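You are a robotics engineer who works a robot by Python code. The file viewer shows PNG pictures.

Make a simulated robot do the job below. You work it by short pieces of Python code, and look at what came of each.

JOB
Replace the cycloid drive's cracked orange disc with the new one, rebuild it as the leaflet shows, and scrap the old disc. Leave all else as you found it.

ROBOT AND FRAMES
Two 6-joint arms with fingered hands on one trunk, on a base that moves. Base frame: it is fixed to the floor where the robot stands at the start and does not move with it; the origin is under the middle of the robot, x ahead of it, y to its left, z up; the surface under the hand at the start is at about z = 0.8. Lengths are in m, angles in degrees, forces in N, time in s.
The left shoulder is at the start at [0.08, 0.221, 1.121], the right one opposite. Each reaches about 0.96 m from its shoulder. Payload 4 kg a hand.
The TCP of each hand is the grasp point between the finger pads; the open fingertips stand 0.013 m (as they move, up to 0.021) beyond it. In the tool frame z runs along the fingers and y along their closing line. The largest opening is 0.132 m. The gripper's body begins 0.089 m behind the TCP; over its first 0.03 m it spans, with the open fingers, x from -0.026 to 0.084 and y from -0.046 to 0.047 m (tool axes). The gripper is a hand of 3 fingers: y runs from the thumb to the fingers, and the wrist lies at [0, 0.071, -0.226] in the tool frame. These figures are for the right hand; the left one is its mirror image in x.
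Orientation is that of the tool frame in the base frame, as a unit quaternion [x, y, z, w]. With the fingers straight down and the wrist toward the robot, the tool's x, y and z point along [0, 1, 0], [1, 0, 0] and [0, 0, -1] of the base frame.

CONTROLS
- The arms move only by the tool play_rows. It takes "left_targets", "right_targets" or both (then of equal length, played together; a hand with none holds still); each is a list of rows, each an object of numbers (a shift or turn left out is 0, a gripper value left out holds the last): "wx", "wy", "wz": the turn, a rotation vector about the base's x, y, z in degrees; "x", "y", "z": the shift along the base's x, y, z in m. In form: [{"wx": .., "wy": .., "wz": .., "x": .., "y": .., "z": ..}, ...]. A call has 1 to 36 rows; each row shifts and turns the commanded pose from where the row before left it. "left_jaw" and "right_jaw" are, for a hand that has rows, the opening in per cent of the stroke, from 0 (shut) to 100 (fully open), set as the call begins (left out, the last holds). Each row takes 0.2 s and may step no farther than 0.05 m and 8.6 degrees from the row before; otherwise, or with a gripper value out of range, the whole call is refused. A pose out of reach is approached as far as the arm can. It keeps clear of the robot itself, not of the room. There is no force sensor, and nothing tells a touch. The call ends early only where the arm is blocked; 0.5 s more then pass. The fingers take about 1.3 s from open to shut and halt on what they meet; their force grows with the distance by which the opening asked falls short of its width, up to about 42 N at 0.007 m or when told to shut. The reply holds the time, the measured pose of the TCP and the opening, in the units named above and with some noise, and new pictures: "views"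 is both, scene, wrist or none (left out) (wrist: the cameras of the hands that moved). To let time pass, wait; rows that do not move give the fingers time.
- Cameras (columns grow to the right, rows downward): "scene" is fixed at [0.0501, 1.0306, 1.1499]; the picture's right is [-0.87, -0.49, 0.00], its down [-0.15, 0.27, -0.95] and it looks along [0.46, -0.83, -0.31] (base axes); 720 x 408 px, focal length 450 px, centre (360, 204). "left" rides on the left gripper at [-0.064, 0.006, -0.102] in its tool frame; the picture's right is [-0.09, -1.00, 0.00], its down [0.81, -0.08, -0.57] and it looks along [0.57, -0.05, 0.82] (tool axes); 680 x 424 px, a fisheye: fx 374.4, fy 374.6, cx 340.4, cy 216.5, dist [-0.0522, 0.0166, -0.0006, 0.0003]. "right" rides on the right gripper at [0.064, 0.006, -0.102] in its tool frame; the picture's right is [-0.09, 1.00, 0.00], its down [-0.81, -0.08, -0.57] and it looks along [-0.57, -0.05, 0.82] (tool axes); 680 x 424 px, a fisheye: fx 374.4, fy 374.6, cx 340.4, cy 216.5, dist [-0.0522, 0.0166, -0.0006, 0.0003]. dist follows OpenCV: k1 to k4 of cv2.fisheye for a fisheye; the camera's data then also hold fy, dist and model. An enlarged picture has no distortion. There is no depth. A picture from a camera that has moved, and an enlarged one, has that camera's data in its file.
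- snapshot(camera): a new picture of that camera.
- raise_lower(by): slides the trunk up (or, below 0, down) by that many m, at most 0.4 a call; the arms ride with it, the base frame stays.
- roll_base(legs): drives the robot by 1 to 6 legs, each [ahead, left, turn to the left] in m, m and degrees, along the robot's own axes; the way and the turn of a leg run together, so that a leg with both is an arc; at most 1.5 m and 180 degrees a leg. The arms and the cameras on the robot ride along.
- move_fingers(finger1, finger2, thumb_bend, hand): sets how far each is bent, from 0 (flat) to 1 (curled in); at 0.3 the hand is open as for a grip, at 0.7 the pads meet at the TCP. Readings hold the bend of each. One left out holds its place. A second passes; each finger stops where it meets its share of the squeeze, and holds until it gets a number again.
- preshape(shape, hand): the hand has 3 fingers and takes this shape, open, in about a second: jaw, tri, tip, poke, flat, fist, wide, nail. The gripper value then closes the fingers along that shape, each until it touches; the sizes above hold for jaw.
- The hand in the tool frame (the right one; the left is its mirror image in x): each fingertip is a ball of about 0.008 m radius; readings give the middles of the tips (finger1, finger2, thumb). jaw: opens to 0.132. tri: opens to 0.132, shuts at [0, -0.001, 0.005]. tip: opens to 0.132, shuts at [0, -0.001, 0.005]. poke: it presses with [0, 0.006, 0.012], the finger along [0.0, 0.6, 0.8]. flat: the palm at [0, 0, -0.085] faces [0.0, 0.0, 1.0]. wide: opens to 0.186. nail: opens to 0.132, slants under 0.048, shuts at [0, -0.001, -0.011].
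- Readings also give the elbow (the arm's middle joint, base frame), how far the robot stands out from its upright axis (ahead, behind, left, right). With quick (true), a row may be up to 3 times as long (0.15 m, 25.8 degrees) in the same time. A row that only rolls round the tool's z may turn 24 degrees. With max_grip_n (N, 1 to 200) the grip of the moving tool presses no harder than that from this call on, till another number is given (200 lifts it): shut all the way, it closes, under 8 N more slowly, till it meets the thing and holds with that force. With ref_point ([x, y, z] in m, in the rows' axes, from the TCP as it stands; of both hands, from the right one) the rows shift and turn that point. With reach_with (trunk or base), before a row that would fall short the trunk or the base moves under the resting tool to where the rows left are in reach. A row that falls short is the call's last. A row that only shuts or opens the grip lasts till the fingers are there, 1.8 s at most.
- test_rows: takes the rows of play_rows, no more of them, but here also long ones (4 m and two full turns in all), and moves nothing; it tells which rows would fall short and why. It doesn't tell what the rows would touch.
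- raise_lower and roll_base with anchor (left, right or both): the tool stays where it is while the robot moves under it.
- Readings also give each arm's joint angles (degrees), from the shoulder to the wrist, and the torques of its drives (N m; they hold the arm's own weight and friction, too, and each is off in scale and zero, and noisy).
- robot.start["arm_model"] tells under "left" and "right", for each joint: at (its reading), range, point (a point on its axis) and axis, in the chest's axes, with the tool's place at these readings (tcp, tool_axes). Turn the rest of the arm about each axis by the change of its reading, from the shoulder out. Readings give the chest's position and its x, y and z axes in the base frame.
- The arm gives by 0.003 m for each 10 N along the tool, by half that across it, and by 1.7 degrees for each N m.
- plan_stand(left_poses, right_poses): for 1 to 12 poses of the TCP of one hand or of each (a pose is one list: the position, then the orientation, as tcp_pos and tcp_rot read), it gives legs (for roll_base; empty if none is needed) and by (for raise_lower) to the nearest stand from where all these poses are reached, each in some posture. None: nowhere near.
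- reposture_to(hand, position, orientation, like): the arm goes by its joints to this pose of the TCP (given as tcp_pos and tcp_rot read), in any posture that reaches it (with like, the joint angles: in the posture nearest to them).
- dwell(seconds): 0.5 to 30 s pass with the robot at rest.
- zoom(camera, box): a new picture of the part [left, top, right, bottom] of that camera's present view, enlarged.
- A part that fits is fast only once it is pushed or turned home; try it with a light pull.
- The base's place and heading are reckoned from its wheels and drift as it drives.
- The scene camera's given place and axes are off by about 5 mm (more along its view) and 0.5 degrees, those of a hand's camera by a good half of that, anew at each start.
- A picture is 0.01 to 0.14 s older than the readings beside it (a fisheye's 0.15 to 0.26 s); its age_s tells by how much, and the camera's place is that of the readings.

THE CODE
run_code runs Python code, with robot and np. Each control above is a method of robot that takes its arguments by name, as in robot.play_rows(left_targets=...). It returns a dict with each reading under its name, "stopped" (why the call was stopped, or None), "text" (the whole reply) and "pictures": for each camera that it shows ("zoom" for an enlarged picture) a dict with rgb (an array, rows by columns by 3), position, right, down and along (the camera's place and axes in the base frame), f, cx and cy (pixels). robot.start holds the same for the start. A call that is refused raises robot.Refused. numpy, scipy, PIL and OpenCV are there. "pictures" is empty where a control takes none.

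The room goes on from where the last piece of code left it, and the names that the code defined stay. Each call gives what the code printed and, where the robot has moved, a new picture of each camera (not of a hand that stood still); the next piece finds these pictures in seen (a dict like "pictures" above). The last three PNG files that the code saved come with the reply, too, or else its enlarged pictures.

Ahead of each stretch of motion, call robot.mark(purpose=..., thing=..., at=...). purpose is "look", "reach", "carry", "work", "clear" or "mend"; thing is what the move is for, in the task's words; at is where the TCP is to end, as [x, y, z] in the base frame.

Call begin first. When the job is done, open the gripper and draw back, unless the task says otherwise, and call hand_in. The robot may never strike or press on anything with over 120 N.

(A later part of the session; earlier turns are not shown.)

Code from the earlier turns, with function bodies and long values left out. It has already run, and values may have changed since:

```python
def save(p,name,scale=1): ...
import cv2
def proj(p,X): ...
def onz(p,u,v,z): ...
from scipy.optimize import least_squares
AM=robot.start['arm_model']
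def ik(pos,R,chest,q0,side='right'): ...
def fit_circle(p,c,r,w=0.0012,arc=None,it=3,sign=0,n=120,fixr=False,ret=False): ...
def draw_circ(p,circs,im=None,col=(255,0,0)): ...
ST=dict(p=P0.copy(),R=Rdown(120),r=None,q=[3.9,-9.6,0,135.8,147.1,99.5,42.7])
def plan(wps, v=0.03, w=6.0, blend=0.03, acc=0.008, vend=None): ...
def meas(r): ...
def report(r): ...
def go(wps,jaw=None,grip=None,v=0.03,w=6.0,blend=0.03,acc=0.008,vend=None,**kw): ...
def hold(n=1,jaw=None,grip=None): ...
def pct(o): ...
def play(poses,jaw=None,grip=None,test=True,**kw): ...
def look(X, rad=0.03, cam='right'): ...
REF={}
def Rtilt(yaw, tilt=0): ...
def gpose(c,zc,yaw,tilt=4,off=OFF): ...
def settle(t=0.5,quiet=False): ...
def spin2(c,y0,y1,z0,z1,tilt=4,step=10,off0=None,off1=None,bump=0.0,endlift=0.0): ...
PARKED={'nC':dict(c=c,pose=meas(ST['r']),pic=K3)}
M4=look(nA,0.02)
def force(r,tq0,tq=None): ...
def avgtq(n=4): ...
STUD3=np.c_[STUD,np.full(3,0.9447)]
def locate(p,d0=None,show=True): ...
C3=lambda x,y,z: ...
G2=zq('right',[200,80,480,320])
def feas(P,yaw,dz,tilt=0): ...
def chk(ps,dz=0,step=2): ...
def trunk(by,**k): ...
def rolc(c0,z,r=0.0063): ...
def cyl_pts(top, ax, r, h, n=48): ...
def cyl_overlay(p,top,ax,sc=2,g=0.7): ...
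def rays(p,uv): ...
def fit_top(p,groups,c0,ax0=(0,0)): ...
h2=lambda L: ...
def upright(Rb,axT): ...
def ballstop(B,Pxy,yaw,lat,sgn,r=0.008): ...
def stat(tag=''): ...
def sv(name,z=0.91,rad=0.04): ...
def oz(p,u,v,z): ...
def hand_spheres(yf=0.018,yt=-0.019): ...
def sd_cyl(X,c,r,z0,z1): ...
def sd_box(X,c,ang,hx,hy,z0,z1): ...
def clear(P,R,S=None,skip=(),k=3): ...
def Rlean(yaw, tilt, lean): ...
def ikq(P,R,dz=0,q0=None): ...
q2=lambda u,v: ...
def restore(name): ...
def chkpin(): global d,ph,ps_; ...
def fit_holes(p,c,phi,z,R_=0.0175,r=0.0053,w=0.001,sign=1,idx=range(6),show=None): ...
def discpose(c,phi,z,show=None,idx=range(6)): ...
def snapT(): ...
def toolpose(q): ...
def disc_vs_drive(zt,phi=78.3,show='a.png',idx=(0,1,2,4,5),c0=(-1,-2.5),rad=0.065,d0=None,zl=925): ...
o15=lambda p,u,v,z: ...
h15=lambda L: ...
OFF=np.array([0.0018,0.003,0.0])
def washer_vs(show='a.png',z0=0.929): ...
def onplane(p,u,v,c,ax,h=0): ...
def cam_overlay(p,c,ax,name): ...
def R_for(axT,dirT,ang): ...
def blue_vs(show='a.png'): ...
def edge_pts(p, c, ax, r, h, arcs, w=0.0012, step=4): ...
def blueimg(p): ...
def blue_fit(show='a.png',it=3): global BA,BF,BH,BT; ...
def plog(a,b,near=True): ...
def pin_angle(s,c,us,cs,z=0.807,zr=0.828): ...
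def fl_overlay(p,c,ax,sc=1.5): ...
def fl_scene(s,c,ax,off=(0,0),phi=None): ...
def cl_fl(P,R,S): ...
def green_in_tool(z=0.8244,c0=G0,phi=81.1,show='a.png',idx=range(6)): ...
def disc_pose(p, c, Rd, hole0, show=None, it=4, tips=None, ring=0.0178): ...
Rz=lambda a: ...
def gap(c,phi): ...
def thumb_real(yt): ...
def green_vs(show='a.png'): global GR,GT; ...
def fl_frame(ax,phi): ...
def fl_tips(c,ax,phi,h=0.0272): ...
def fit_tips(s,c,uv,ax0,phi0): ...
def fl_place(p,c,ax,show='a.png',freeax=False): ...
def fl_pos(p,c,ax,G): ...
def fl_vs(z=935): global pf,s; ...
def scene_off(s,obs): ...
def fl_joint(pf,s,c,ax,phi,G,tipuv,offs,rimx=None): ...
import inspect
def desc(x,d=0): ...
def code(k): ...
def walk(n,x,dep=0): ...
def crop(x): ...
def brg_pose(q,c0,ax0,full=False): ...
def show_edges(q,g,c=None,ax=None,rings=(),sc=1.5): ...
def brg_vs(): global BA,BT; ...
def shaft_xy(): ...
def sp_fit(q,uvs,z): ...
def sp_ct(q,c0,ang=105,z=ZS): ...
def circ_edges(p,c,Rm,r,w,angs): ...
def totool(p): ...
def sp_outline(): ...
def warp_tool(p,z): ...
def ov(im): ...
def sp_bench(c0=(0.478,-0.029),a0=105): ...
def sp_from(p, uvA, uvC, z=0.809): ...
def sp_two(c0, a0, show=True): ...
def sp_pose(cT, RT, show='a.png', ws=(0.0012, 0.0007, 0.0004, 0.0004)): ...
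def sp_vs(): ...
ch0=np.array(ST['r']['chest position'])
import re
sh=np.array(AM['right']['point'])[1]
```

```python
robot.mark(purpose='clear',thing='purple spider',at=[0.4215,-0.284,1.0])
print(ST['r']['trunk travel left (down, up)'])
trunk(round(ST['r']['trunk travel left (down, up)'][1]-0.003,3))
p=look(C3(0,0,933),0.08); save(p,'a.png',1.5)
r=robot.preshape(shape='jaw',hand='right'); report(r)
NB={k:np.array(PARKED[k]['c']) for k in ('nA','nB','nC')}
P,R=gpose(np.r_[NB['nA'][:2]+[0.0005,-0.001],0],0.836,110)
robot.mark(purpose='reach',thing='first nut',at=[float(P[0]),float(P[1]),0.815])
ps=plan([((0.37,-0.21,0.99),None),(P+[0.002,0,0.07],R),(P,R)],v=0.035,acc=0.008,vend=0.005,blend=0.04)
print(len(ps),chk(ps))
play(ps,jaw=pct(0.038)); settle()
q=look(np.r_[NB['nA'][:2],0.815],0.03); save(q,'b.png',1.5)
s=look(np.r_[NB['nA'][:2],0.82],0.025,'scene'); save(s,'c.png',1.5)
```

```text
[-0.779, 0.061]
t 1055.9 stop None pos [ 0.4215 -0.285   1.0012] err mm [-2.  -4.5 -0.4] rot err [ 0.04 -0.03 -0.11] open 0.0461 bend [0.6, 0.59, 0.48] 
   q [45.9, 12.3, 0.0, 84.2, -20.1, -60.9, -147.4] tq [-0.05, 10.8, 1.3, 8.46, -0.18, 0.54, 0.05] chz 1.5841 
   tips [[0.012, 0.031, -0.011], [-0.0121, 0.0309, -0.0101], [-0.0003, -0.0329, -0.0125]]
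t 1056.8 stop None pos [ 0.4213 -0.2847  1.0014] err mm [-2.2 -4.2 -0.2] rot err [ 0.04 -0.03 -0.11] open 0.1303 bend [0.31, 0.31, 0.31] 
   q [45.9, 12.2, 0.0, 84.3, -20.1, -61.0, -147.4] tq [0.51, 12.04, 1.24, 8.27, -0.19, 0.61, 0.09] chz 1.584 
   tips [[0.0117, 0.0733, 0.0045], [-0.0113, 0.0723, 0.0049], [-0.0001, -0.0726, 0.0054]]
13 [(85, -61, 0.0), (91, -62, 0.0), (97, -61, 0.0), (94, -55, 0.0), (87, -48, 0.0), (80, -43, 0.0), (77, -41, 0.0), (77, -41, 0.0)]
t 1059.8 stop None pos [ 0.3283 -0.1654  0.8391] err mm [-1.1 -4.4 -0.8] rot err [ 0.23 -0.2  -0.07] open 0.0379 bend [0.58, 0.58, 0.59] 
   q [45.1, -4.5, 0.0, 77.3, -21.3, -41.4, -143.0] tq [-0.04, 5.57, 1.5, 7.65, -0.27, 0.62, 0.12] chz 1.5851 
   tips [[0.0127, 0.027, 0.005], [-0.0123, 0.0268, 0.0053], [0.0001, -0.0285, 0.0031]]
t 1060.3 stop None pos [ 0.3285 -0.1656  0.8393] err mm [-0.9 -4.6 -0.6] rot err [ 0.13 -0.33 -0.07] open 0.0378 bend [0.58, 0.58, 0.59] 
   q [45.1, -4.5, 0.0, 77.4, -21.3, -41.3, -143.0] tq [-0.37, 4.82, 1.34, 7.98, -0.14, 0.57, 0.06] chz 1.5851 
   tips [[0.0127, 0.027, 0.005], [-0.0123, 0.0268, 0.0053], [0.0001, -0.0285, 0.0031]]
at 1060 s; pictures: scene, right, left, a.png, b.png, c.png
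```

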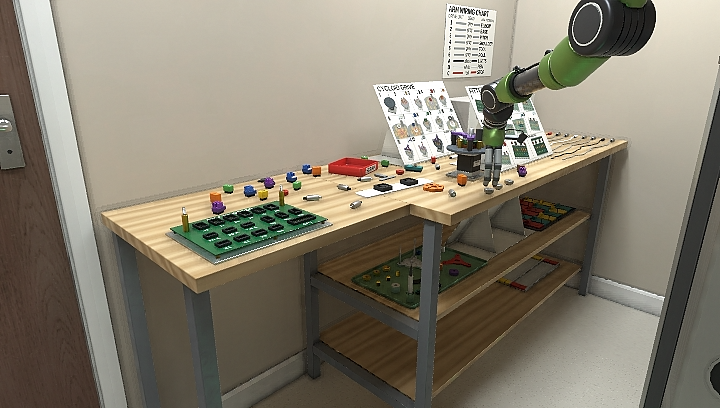

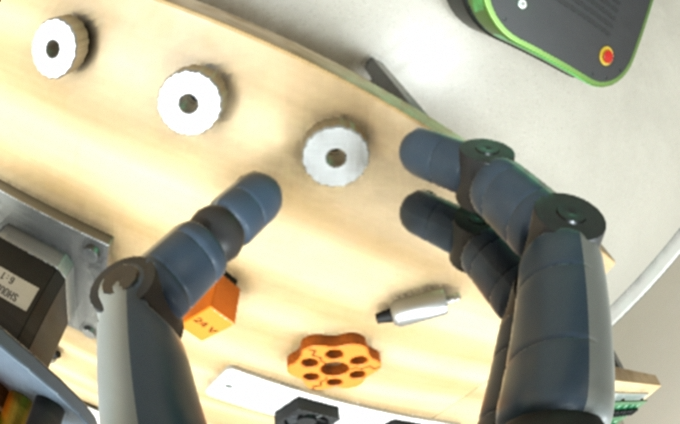

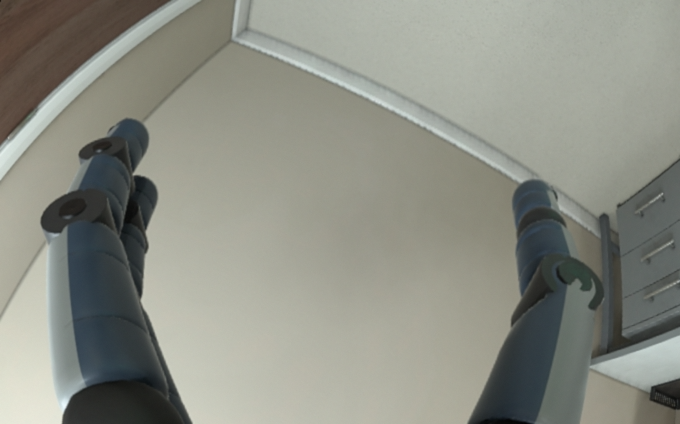

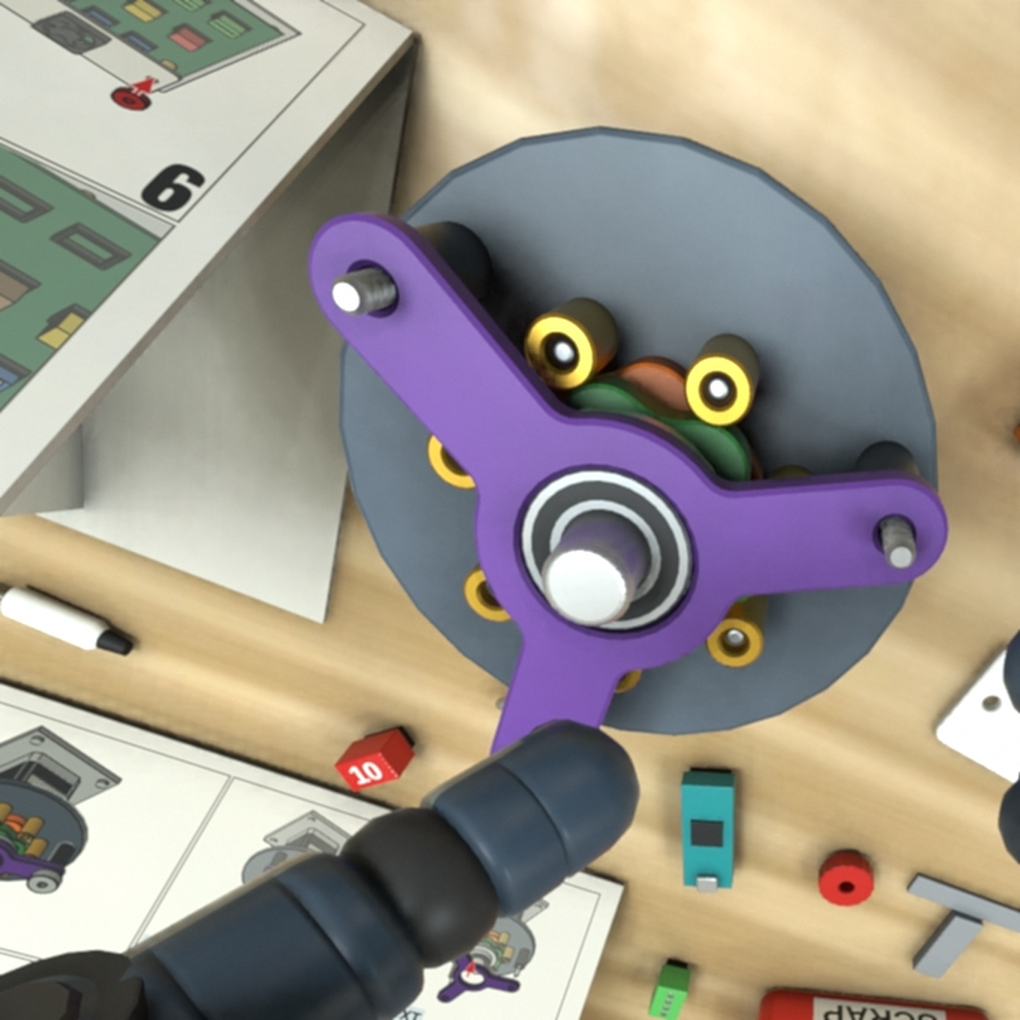

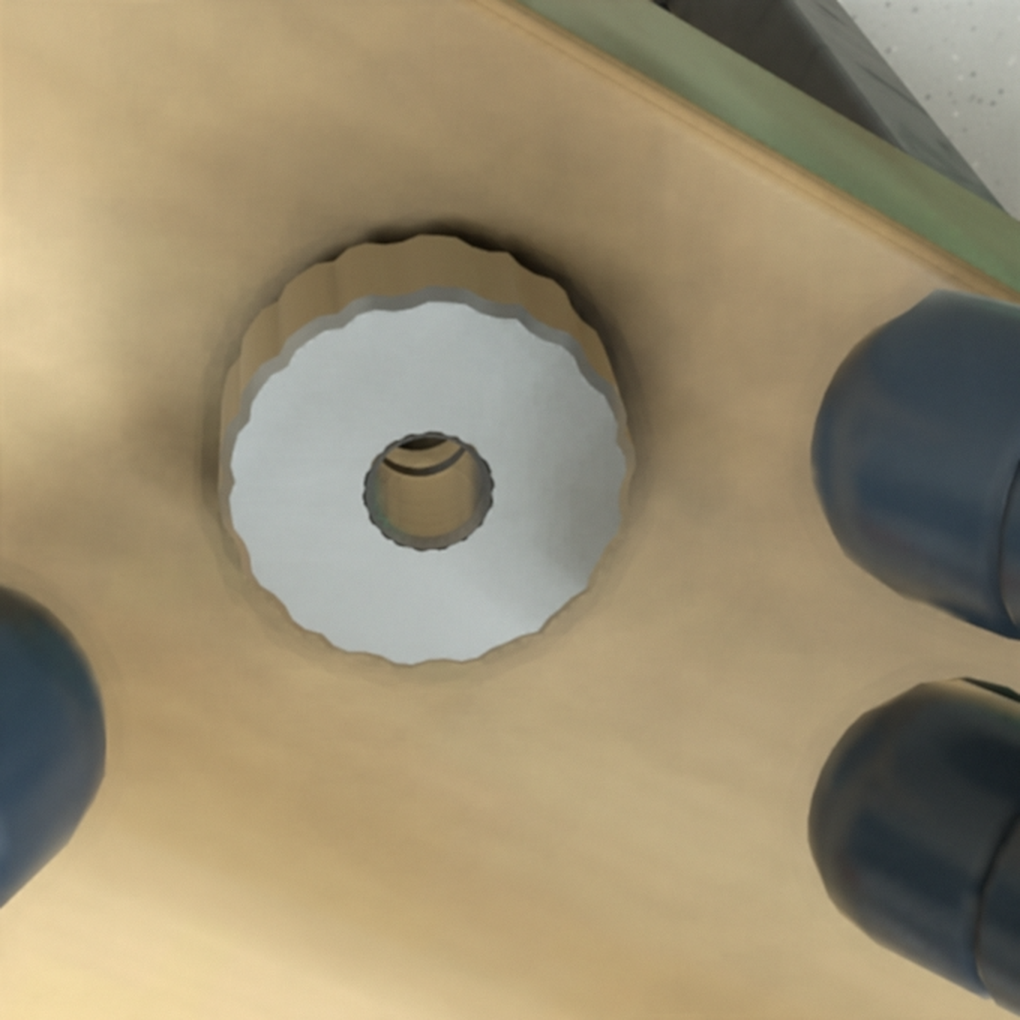

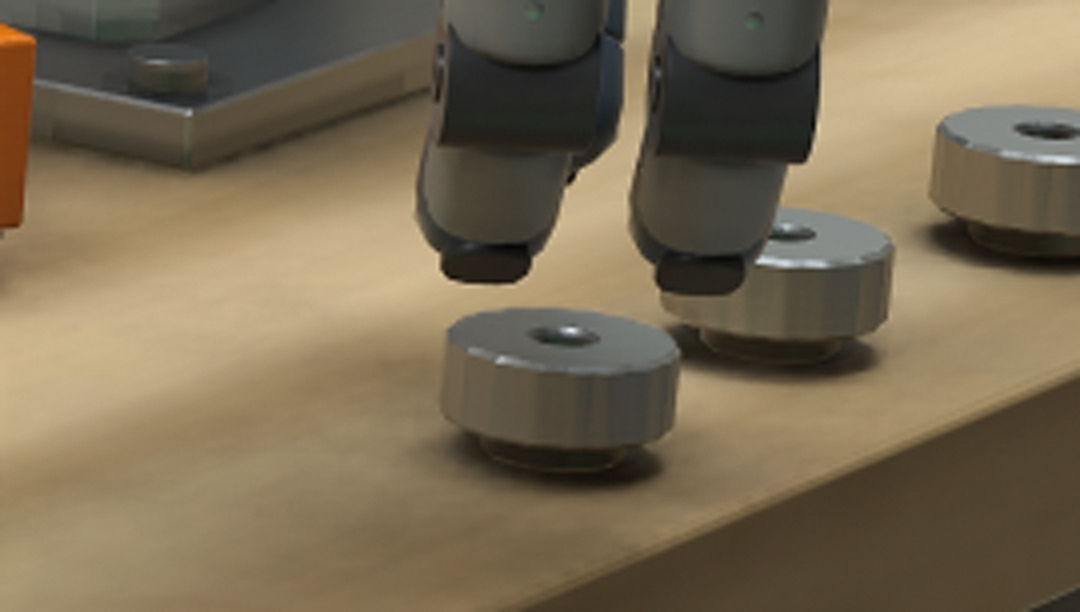

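```python
def nut_edges(p,c,ax,r,w,n=120):
    # top face's outline: its outermost step to darker, seen from inside
    e1=np.cross(ax,[1.,0,0]); e1/=np.linalg.norm(e1); e2=np.cross(ax,e1)
    return circ_edges(p,c,np.c_[e1,e2,ax],r,w,np.arange(0,360,360/n))
po=REF['nA']['open']; 
for nm,pp,z in (('A seated',po,0.9471),('M4',M4,0.9471),('G2',G2,0.9471)):
    c=fit_circle(pp,np.r_[onz(pp,340,340,z)[:2],z],0.004,w=0.003,it=5); print(nm,c,fit_circle(pp,c[0],0.0123,w=0.0007,it=3))
z=0.815; c=fit_circle(q,onz(q,428/1.5,490/1.5,z),0.004,w=0.0007,it=4); c2=fit_circle(q,c[0],0.0123,w=0.0007,it=3); print(c,c2)
save(draw_circ(q,[c[:2],c2[:2]]),'a.png',1.5)
cm=fit_circle(M4,np.r_[onz(M4,340,340,0.9471)[:2],0.9471],0.004,w=0.003,it=5); cm2=fit_circle(M4,cm[0],0.0123,w=0.0007,it=3); save(draw_circ(M4,[cm[:2],cm2[:2]]),'b.png',1.5)
```

```text
A seated (array([ 0.4198, -0.2697,  0.9471]), 0.0019736833891478094, 1.0) (array([ 0.4205, -0.2689,  0.9471]), 0.012478395361867298, 0.6416666666666667)
M4 (array([ 0.4175, -0.2703,  0.9471]), 0.001958896522815704, 1.0) (array([ 0.4179, -0.2693,  0.9471]), 0.012518310080096516, 0.65)
G2 (array([ 0.4217, -0.321 ,  0.9471]), 0.003308977715465222, 0.575) (array([ 0.4219, -0.321 ,  0.9471]), 0.012176020233229869, 0.475)
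(array([ 0.3266, -0.1637,  0.815 ]), 0.004020860368367838, 1.0) (array([ 0.3266, -0.1638,  0.815 ]), 0.012100031530762632, 0.825)
at 1060 s; pictures: a.png, b.png
```

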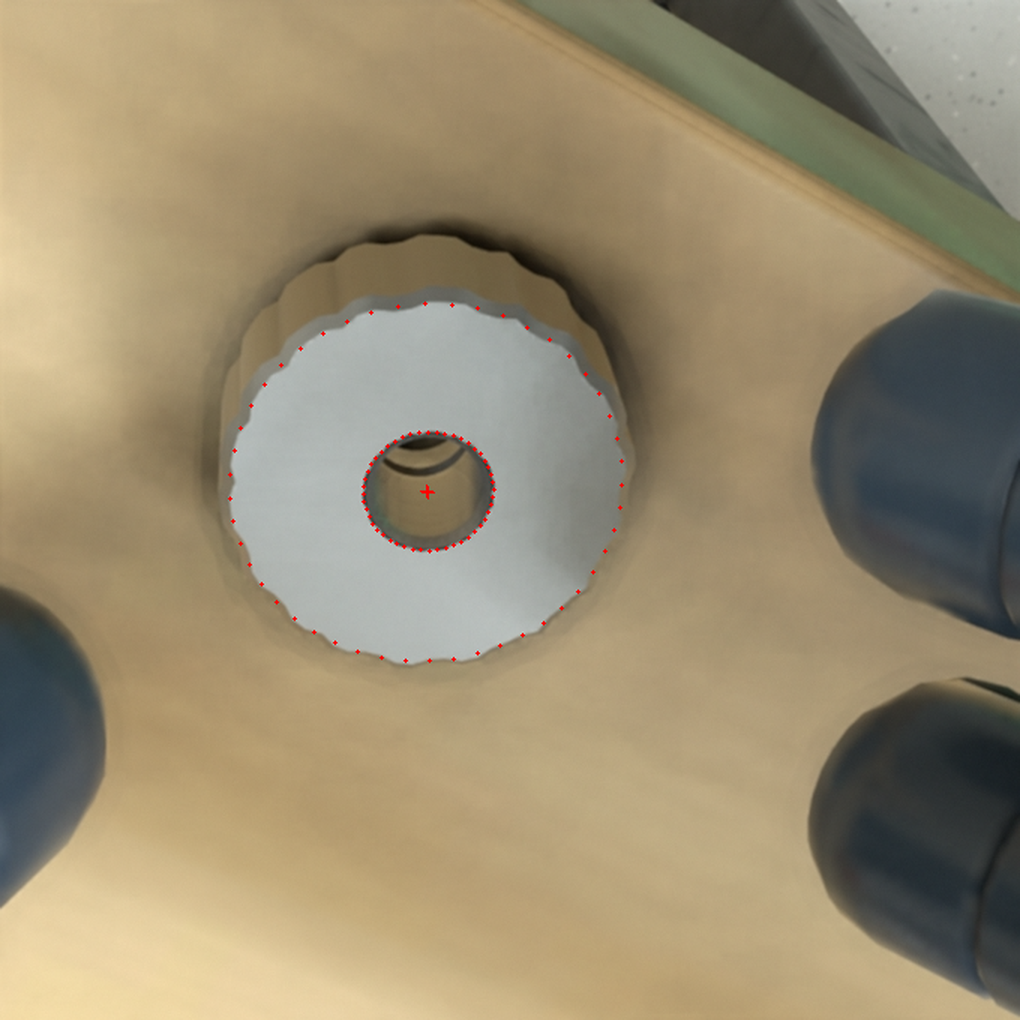

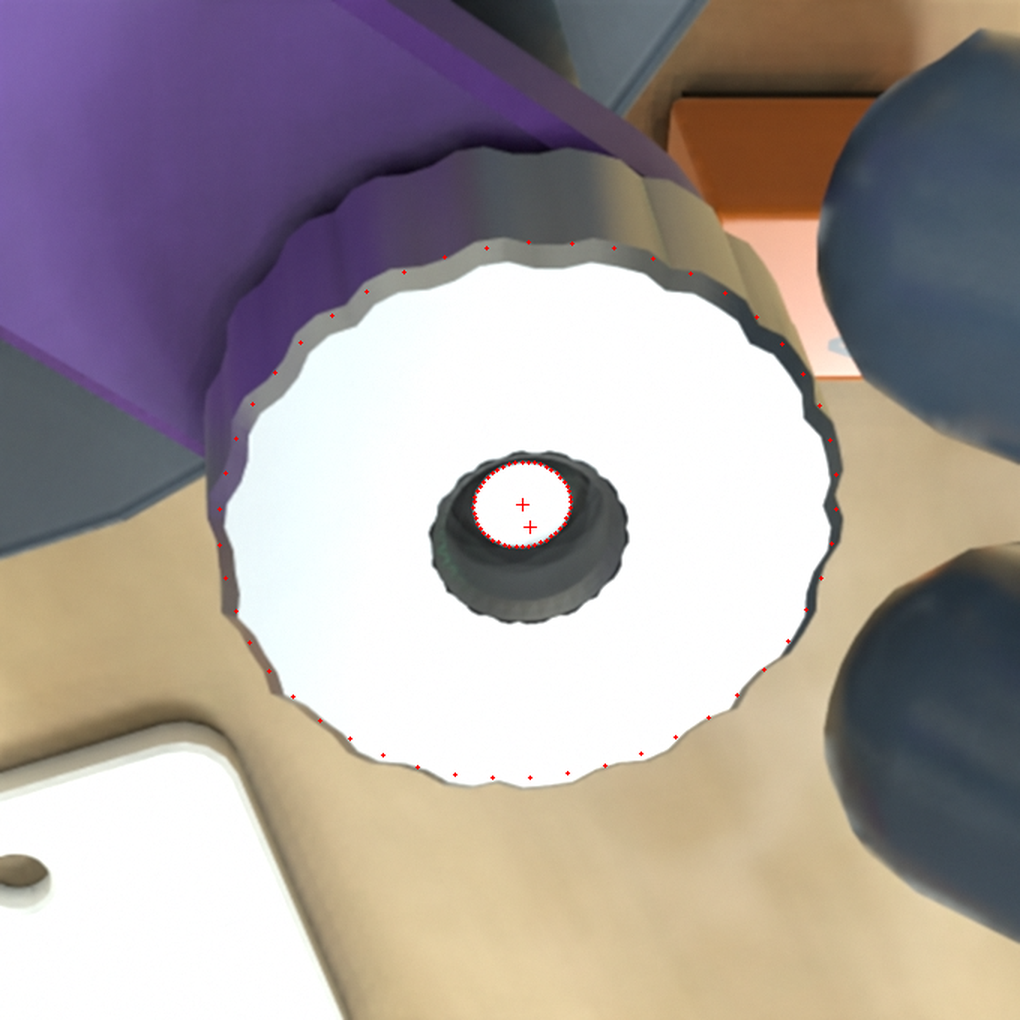

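```python
DN=np.array([0,0,-1.])
def mean_r(p,uv_,z):
    X=np.array([onz(p,u,v,z) for u,v in uv_])[:,:2]; s=least_squares(lambda x:(np.hypot(*(X-x[:2]).T)-x[2])*1e3,np.r_[X.mean(0),0.01],loss='soft_l1',f_scale=0.3,x_scale=1e-3); return s.x
for pp,u,v,z in ((M4,529,538,0.9471),(q,428,490,0.815)):
    c=fit_circle(pp,onz(pp,u/1.5,v/1.5,z),0.004,w=0.0005,it=4); print(c, mean_r(pp,nut_edges(pp,c[0],DN,0.0121,0.0006),z), pp['position'][2]-z)
P,R=toolpose(M4); print('seated nut in tool',(R.T@(c[0]*0+fit_circle(M4,onz(M4,529/1.5,538/1.5,0.9471),0.004,w=0.0005,it=4)[0]-P)*1e3).round(1))
c=fit_circle(q,onz(q,428/1.5,490/1.5,0.815),0.004,w=0.0005,it=4)[0]; P,R=toolpose(q); print('now in tool',(R.T@(c-P)*1e3).round(1),c-P)
```

```text
(array([ 0.4182, -0.2689,  0.9471]), 0.004038260744072291, 0.9666666666666667) [ 0.4182 -0.2689  0.0122] 0.10172948098645263
(array([ 0.3266, -0.1637,  0.815 ]), 0.004020961159855213, 1.0) [ 0.3266 -0.1638  0.0121] 0.12481860019842417
seated nut in tool [1.7 5.6 2. ]
now in tool [ 2.  -0.8 24.9] [-0.002   0.0002 -0.0249]
at 1060 s; pictures: none, as the robot has not moved
```

```python
RN=0.01218
def nut_tool(cT0,axT0=None,show=None,tilt_free=False):
    P0,R0=meas(ST['r']); p=totool(look(P0+R0@cT0,0.02)); c=np.array(cT0,float); ax=R0.T@DN if axT0 is None else np.array(axT0)
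    O=p['position']
    for w in (0.0022,0.0012,0.0006,0.0005):
        e1=np.cross(ax,[1.,0,0]); e1/=np.linalg.norm(e1); e2=np.cross(ax,e1); Rm=np.c_[e1,e2,ax]
        g=[(0.00404,circ_edges(p,c,Rm,0.00404,min(w,0.0016),np.arange(0,360,6)))]
        if w<0.001: g.append((RN,circ_edges(p,c,Rm,RN,w,np.arange(0,360,3))))
        def res(x):
            cc=c+x[:3]/1e3; a=ax+x[3]*e1+x[4]*e2; a/=np.linalg.norm(a); out=[]
            for r_,uv_ in g:
                D=rays(p,uv_); t=((cc-O)@a)/(D@a); out+=list((np.linalg.norm(O+D*t[:,None]-cc,axis=1)-r_)*1e3)
            return np.r_[out,x[3:]*(3 if tilt_free and w<0.001 else 1e3),x[2]*(0.02 if w<0.001 else 3)]
        s=least_squares(res,np.zeros(5),loss='cauchy',f_scale=0.25); c=c+s.x[:3]/1e3; ax=ax+s.x[3]*e1+s.x[4]*e2; ax/=np.linalg.norm(ax)
    print('nut in tool',(c*1e3).round(2),'axis',ax.round(3),'in base',(R0@ax).round(3),'rms %.2f'%np.sqrt(np.median(s.fun**2)))
    if show: save(show_edges(p,[(0,0,uv_) for _,uv_ in g],c,ax,[(0.00404,0),(RN,0)]),show)
    return c,ax,p
cN,aN,_=nut_tool(np.array([0.0017,-0.001,0.0255]))
P0,R0=meas(ST['r']); d=R0@(cN-np.array([0.0008,0.0022,0.0007])); print(d)
freeB=avgtq(2)
go([(ST['p']+d,None)],v=0.007,acc=0.003,vend=0.002); print(force(ST['r'],freeB))
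hold(1,jaw=0,grip=8); print(force(ST['r'],freeB))
robot.mark(purpose='carry',thing='first nut',at=[float(STUD3[0][0]),float(STUD3[0][1]),0.951])
go([(ST['p']+[0,0,0.02],None)],v=0.007,acc=0.003); settle()
cN,aN,_=nut_tool(np.array([0.0008,0.0028,0.0007]),show='a.png',tilt_free=True)
s=look(meas(ST['r'])[0],0.02,'scene'); save(s,'c.png',1.5)
```

```text
nut in tool [ 1.72 -0.87 25.53] axis [ 0.006 -0.07   0.998] in base [-0. -0. -1.] rms 0.09
[-0.0003 -0.0015 -0.025 ]
t 1062.9 stop None pos [ 0.3278 -0.1667  0.8169] err mm [-1.4 -4.2  2. ] rot err [ 0.13 -0.33 -0.18] open 0.0378 bend [0.58, 0.58, 0.59] 
   q [45.4, -2.6, 0.0, 70.9, -23.4, -36.9, -140.5] tq [0.66, 4.76, 1.54, 5.68, -0.24, 0.29, -0.03] chz 1.5851 
   tips [[0.0127, 0.027, 0.005], [-0.0123, 0.0268, 0.0053], [0.0001, -0.0285, 0.0031]]
(array([0.7, 1.1, 5. ]), array([ 0.28,  1.28, -0.33,  0.09, -0.06, -0.03]))
t 1064.3 stop None pos [ 0.3266 -0.165   0.8161] err mm [-2.6 -2.5  1.2] rot err [ 0.02 -0.35 -0.07] open 0.0195 bend [0.65, 0.64, 0.64] 
   q [45.4, -2.6, 0.0, 70.8, -23.4, -36.8, -140.5] tq [0.15, 4.83, 1.59, 5.84, 0.05, 0.25, 0.05] chz 1.585 
   tips [[0.0124, 0.0172, 0.0054], [-0.0124, 0.017, 0.0047], [0.0003, -0.0184, 0.0037]]
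(array([ 0.2, -0.5,  3.5]), array([ 0.32,  1.43, -0.37,  0.11, -0.06, -0.04]))
t 1065.7 stop None pos [ 0.3268 -0.1653  0.8347] err mm [-2.4 -2.8 -0.2] rot err [ 0.11 -0.21 -0.18] open 0.02 bend [0.65, 0.65, 0.64] 
   q [45.5, -4.1, 0.0, 75.9, -21.5, -40.3, -142.9] tq [0.04, 4.82, 1.42, 7.94, -0.11, 0.47, -0.01] chz 1.585 
   tips [[0.0124, 0.0172, 0.0054], [-0.0124, 0.017, 0.0047], [-0.0002, -0.0167, 0.0033]]
t 1066.2 stop None pos [ 0.3269 -0.1653  0.8348] err mm [-2.3 -2.8 -0.1] rot err [ 0.22 -0.19 -0.18] open 0.02 bend [0.65, 0.65, 0.64] 
   q [45.5, -4.1, 0.0, 75.9, -21.5, -40.3, -142.9] tq [0.17, 5.6, 1.8, 7.81, -0.21, 0.59, 0.09] chz 1.5851 
   tips [[0.0124, 0.0172, 0.0054], [-0.0124, 0.017, 0.0047], [-0.0002, -0.0167, 0.0033]]
nut in tool [-0.04  2.87  1.04] axis [ 0.006 -0.082  0.997] in base [ 0.002 -0.009 -1.   ] rms 0.11
at 1066 s; pictures: scene, right, a.png, c.png
```

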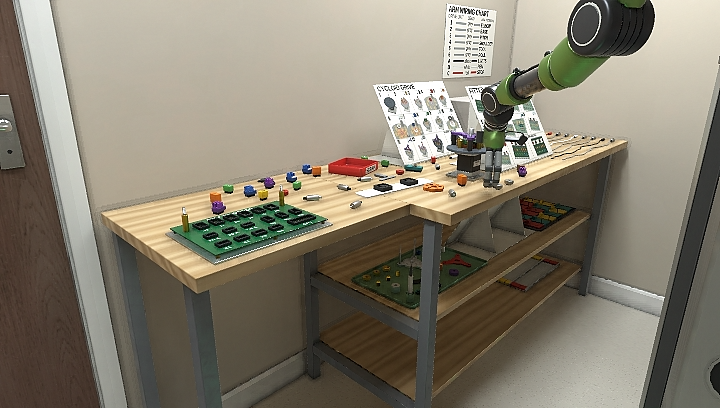

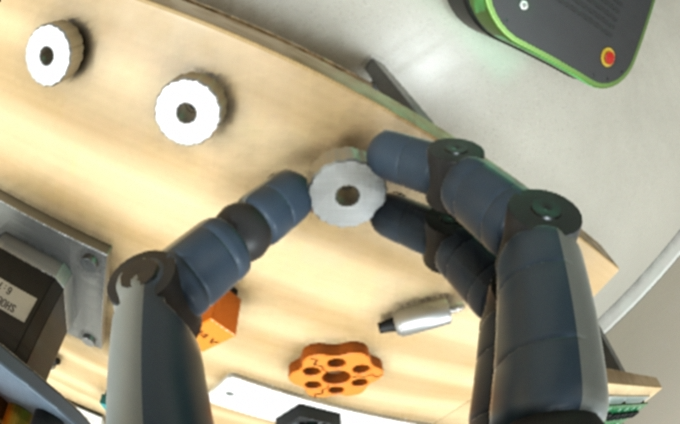

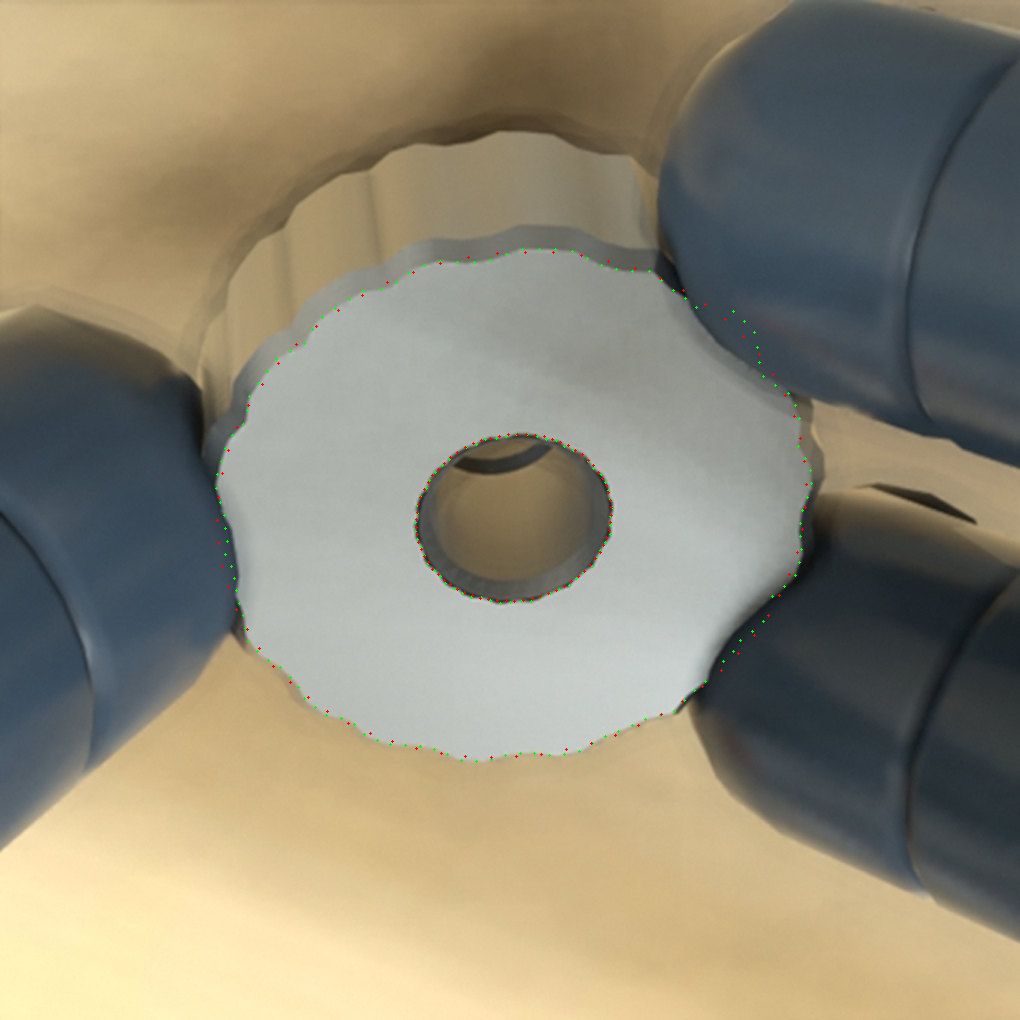

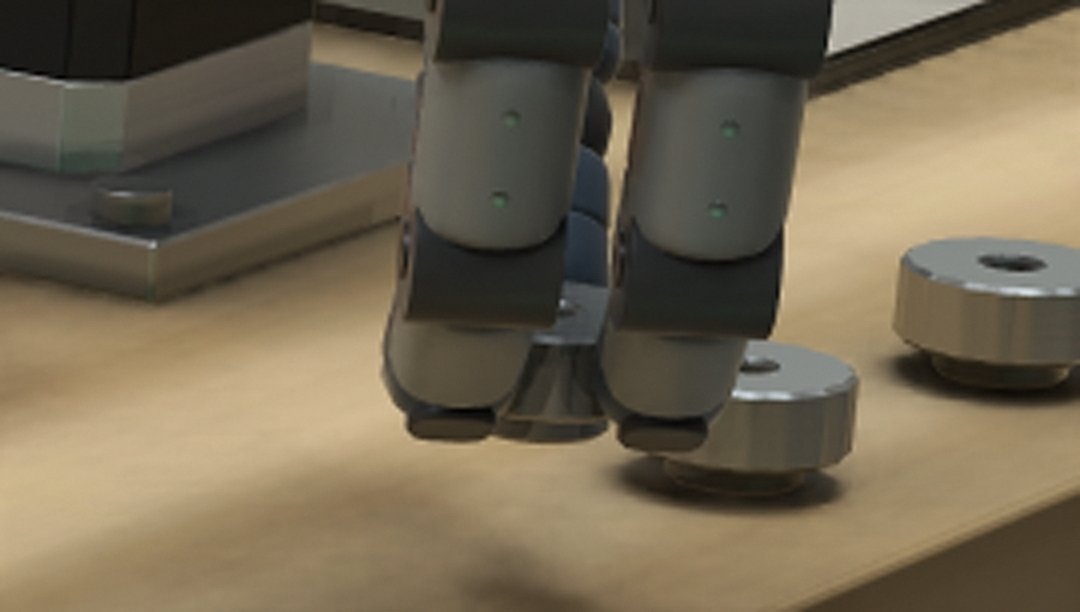

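```python
SA=np.array(STUD3[0]); Rn=Rtilt(114,4)
tg=np.r_[SA[:2],0.9625]-Rn@cN+[0.0016,0.0036,0.0003]
P=ST['p'].copy()
ps=plan([(np.r_[P[:2]+[0.005,-0.005],0.985],Rn),(np.r_[tg[:2],0.985],Rn),(tg,Rn)],v=0.03,acc=0.007,vend=0.004,blend=0.035)
print(len(ps),chk(ps)); print(min(clear(P_,R_,np.array([[0,0.003,0.008,0.016],[0,-0.017,0.003,0.009],[0,-0.04,-0.03,0.012]]),skip=('bench',))[0] for P_,R_ in ps))
play(ps); settle()
def nut_vs(S_):
    global cN,aN
    cN,aN,_=nut_tool(cN,aN,tilt_free=True)
    p=look(C3(0,5,935),0.085); d=locate(p); P,R=toolpose(p); c=P+R@cN-d; b=c+R@aN*0.0135
    print('nut bottom - stud top',((b-S_)*1e3).round(2),'top z',c[2].round(4)); return p,b
p,b=nut_vs(SA); save(p,'a.png',1.5)
s=look(SA+[0,0,0.004],0.018,'scene'); save((255*(s['rgb']/255.)**0.6).astype(np.uint8),'c.png',1.5)
```

```text
16 [(76, -41, 0.0), (83, -45, 0.0), (94, -54, 0.0), (102, -62, 0.0), (96, -63, 0.0), (87, -61, 0.0), (81, -59, 0.0), (78, -57, 0.0), (77, -56, 0.0)]
(-4.8, 'studA')
t 1069.8 stop None pos [ 0.4189 -0.2724  0.9621] err mm [-2.2 -4.6 -1.5] rot err [ 0.12 -0.11 -0.33] open 0.02 bend [0.65, 0.65, 0.64] 
   q [46.8, 12.8, 0.0, 77.8, -13.1, -56.7, -156.9] tq [-0.35, 10.99, 1.44, 8.19, -0.24, 0.76, 0.13] chz 1.585 
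   tips [[0.0124, 0.0172, 0.0054], [-0.0124, 0.017, 0.0047], [-0.0002, -0.0167, 0.0033]]
t 1070.3 stop None pos [ 0.4188 -0.2724  0.9622] err mm [-2.3 -4.6 -1.4] rot err [-0.1  -0.16 -0.33] open 0.02 bend [0.65, 0.65, 0.64] 
   q [46.8, 12.8, 0.0, 77.9, -13.1, -56.7, -156.8] tq [-0.24, 11.25, 1.61, 8.28, -0.19, 0.68, 0.1] chz 1.585 
   tips [[0.0124, 0.0172, 0.0054], [-0.0124, 0.017, 0.0047], [-0.0002, -0.0167, 0.0033]]
nut in tool [0.14 2.85 0.71] axis [-0.002 -0.095  0.995] in base [ 0.015 -0.024 -1.   ] rms 0.10
locate [-0.47  0.38 -0.73] ['p0', 'p1', 'p3', 's0', 's1', 's2'] rms 0.09
nut bottom - stud top [0.62 0.24 3.23] top z 0.9614
at 1070 s; pictures: scene, right, a.png, c.png
```

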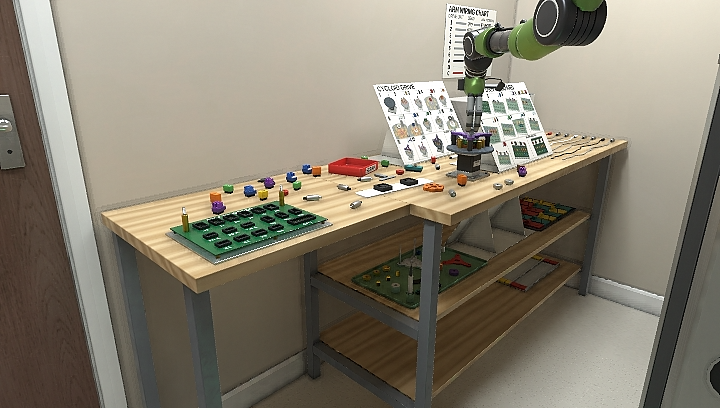

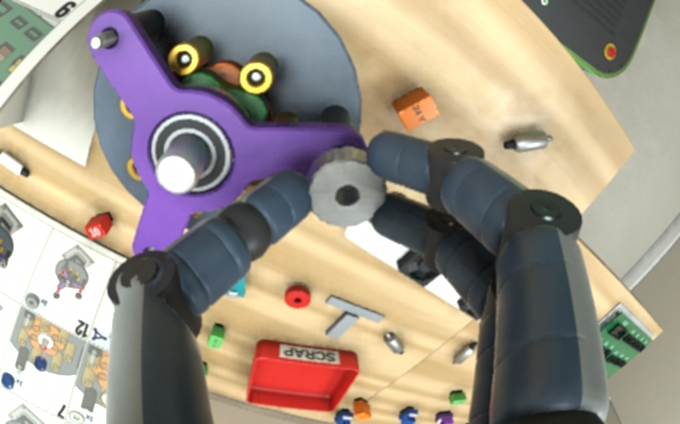

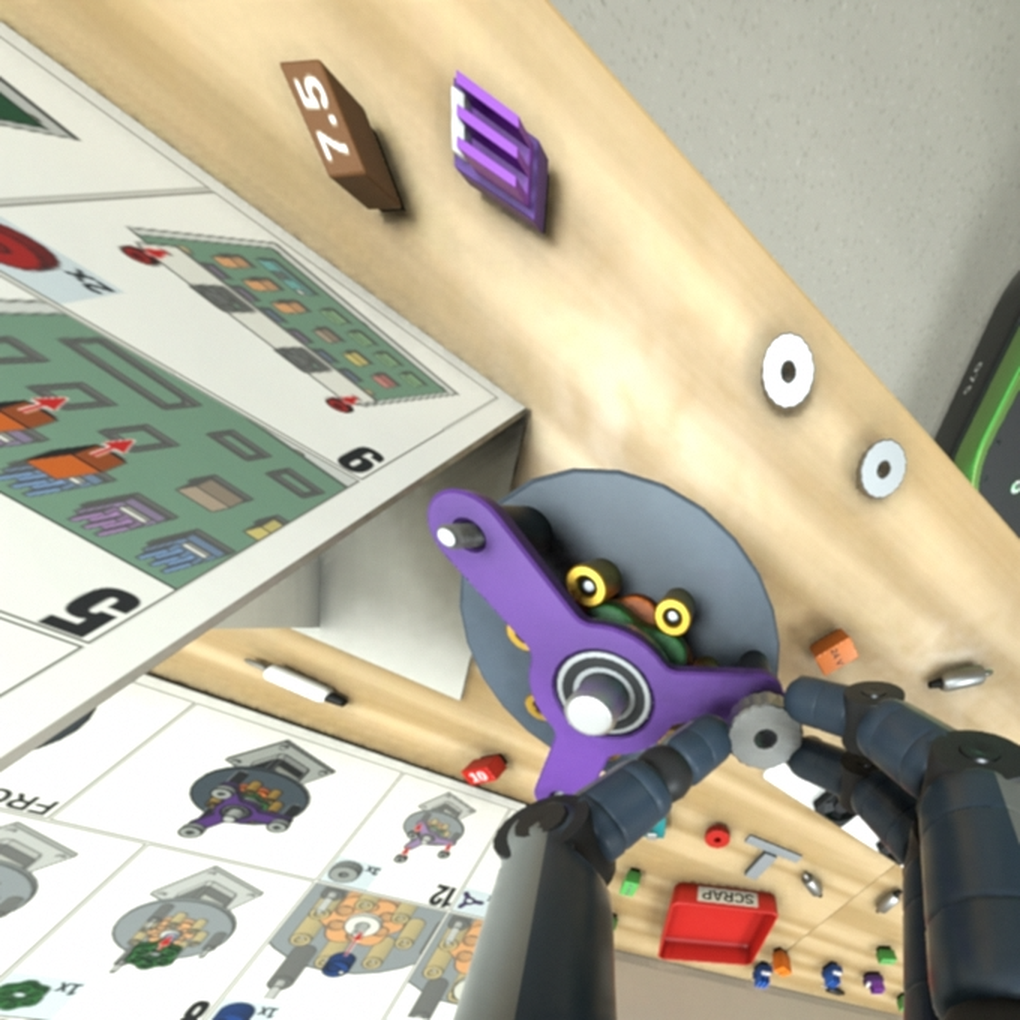

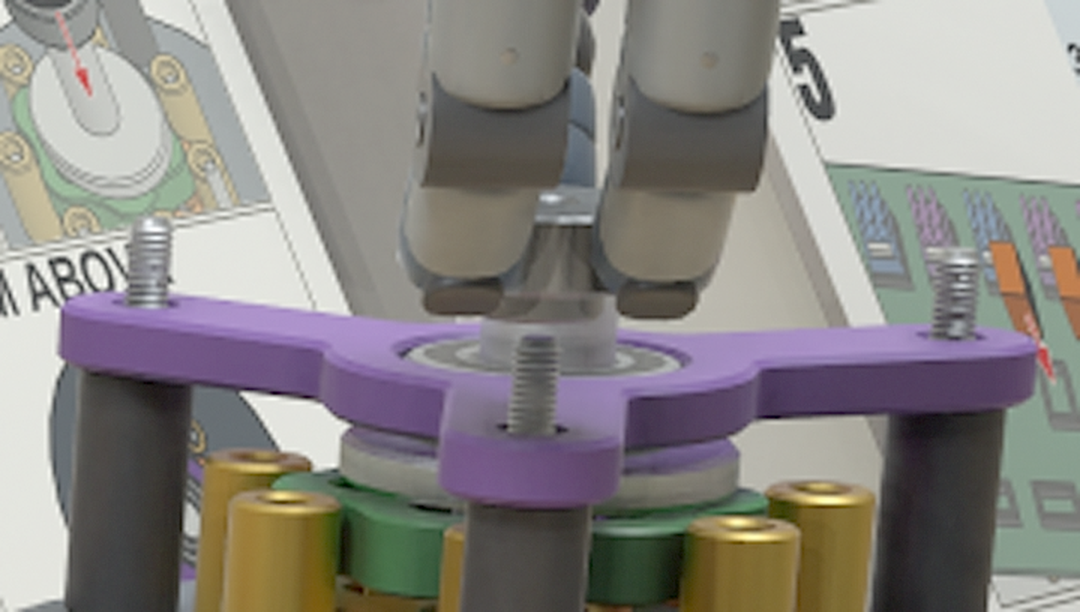

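```python
def side_view(S_,name='c.png',sc=5):
    s=look(S_+[0,0,0.004],0.018,'scene'); u,v=proj(s,S_)[0]
    im=(255*(s['rgb']/255.)**0.6).astype(np.uint8); u0,v0=int(u)-130,int(v)-130
    im=np.ascontiguousarray(cv2.resize(im[v0:v0+200,u0:u0+260],None,fx=sc,fy=sc,interpolation=cv2.INTER_CUBIC))
    rt=np.array(s['right']); rt[2]=0; rt/=np.linalg.norm(rt)
    for off,z0,z1 in ((0,-0.012,0.022),(0.003,-0.012,0),(-0.003,-0.012,0),(0.004,0.015,0.02),(-0.004,0.015,0.02),(0.008,0.002,0.008),(-0.008,0.002,0.008)):
        for z in np.arange(z0,z1,0.0007):
            a,b=(proj(s,S_+rt*off+[0,0,z])[0]-[u0,v0]+0.5)*sc; cv2.circle(im,(int(a),int(b)),1,(255,0,0),-1)
    save(im,name); print('mm per px',np.linalg.norm(S_-s['position'])/s['f']/sc*1e3,'right',rt.round(2))
side_view(SA)
q=look(SA+[0,0,0.005],0.028); P,R=toolpose(q); save(q,'a.png',1.5)
```

```text
mm per px 0.0382040075273038 right [-0.87 -0.49  0.  ]
at 1070 s; pictures: c.png, a.png
```

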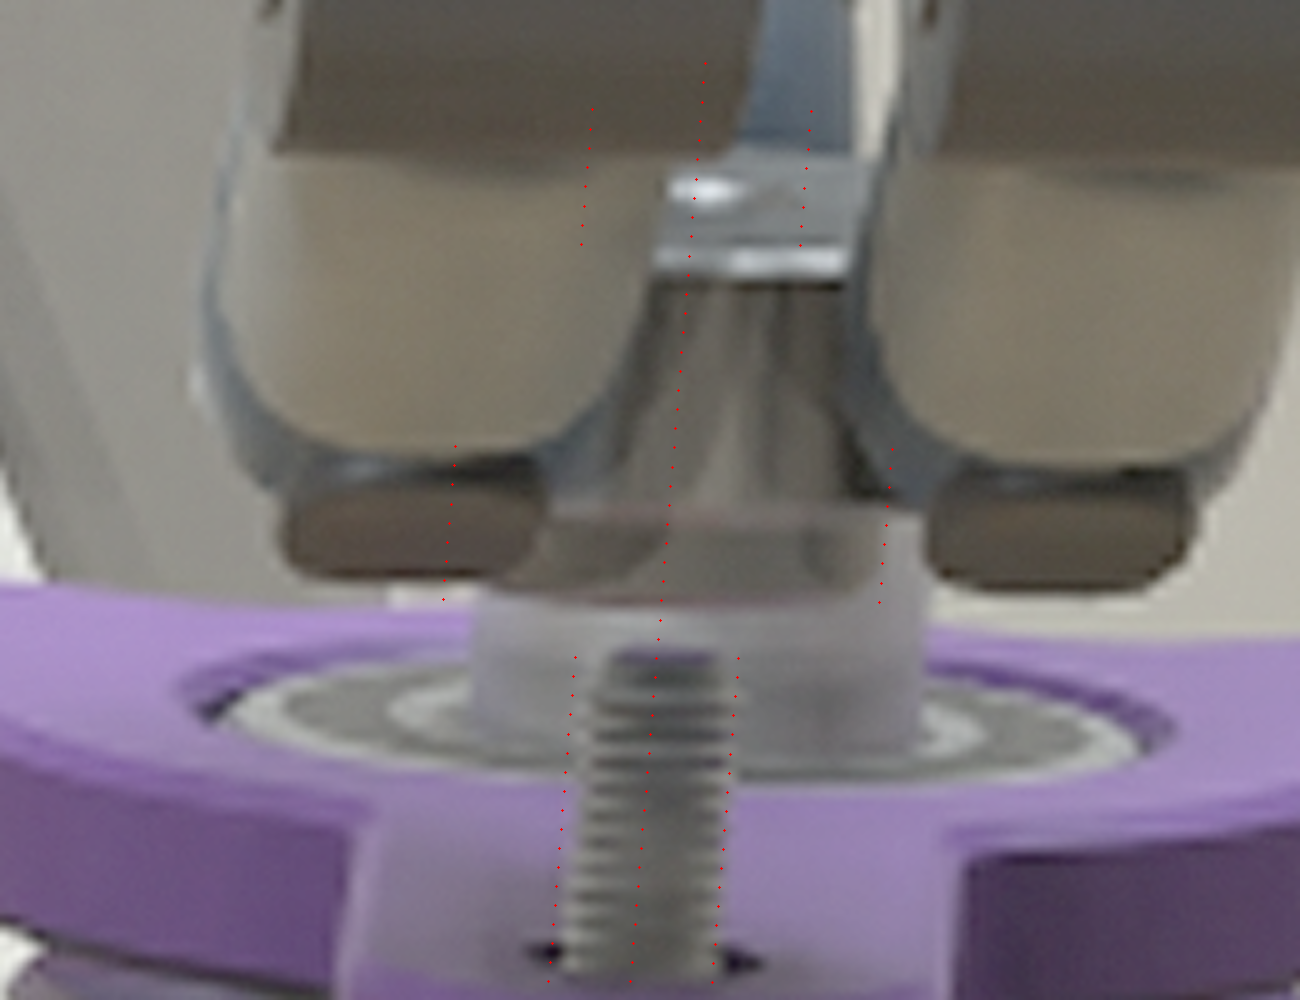

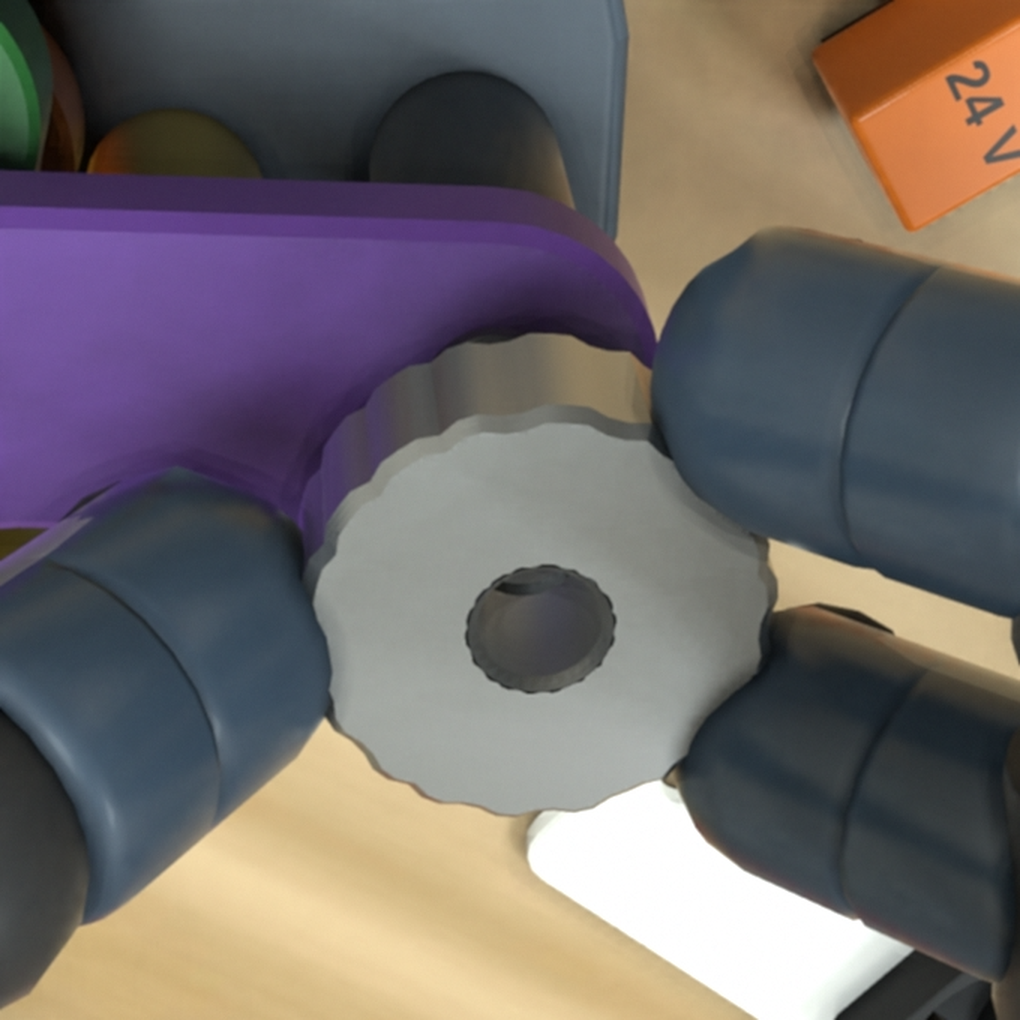

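```python
freeD=avgtq(2)
go([(ST['p']+[0,0,-0.0108],None)],v=0.0025,acc=0.0015); settle(); print(force(ST['r'],freeD))
p,b=nut_vs(SA)
side_view(SA)
q=look(SA+[0,0,0.005],0.022); save(q,'a.png',1.5)
```

```text
t 1072.8 stop None pos [ 0.4198 -0.271   0.9529] err mm [-1.3 -3.2  0.1] rot err [ 0.03 -0.25 -0.33] open 0.0189 bend [0.65, 0.65, 0.64] 
   q [46.8, 12.9, 0.0, 76.0, -13.4, -55.1, -156.4] tq [0.13, 12.16, 1.78, 8.88, -0.01, 0.85, 0.14] chz 1.585 
   tips [[0.0115, 0.0166, 0.0054], [-0.0118, 0.0171, 0.0053], [0.0001, -0.0175, 0.0042]]
t 1073.3 stop None pos [ 0.4198 -0.271   0.953 ] err mm [-1.3 -3.2  0.2] rot err [-0.08 -0.27 -0.22] open 0.0188 bend [0.65, 0.65, 0.64] 
   q [46.8, 12.9, 0.0, 76.0, -13.4, -55.1, -156.4] tq [0.06, 12.08, 1.22, 9.04, -0.11, 0.85, 0.1] chz 1.585 
   tips [[0.0115, 0.0166, 0.0054], [-0.0118, 0.0171, 0.0053], [0.0001, -0.0175, 0.0042]]
(array([-0.7,  0.3, -1. ]), array([ 0.1 , -0.48,  0.2 , -0.  ,  0.01,  0.02]))
nut in tool [0.4  2.61 1.05] axis [-0.004 -0.088  0.996] in base [ 0.016 -0.017 -1.   ] rms 0.09
locate [-1.62  0.22 -1.03] ['p0', 'p1', 'p3', 'p4', 's0', 's2'] rms 0.08
nut bottom - stud top [ 0.18  0.04 -6.58] top z 0.9516
mm per px 0.0382040075273038 right [-0.87 -0.49  0.  ]
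at 1073 s; pictures: scene, right, c.png, a.png
```

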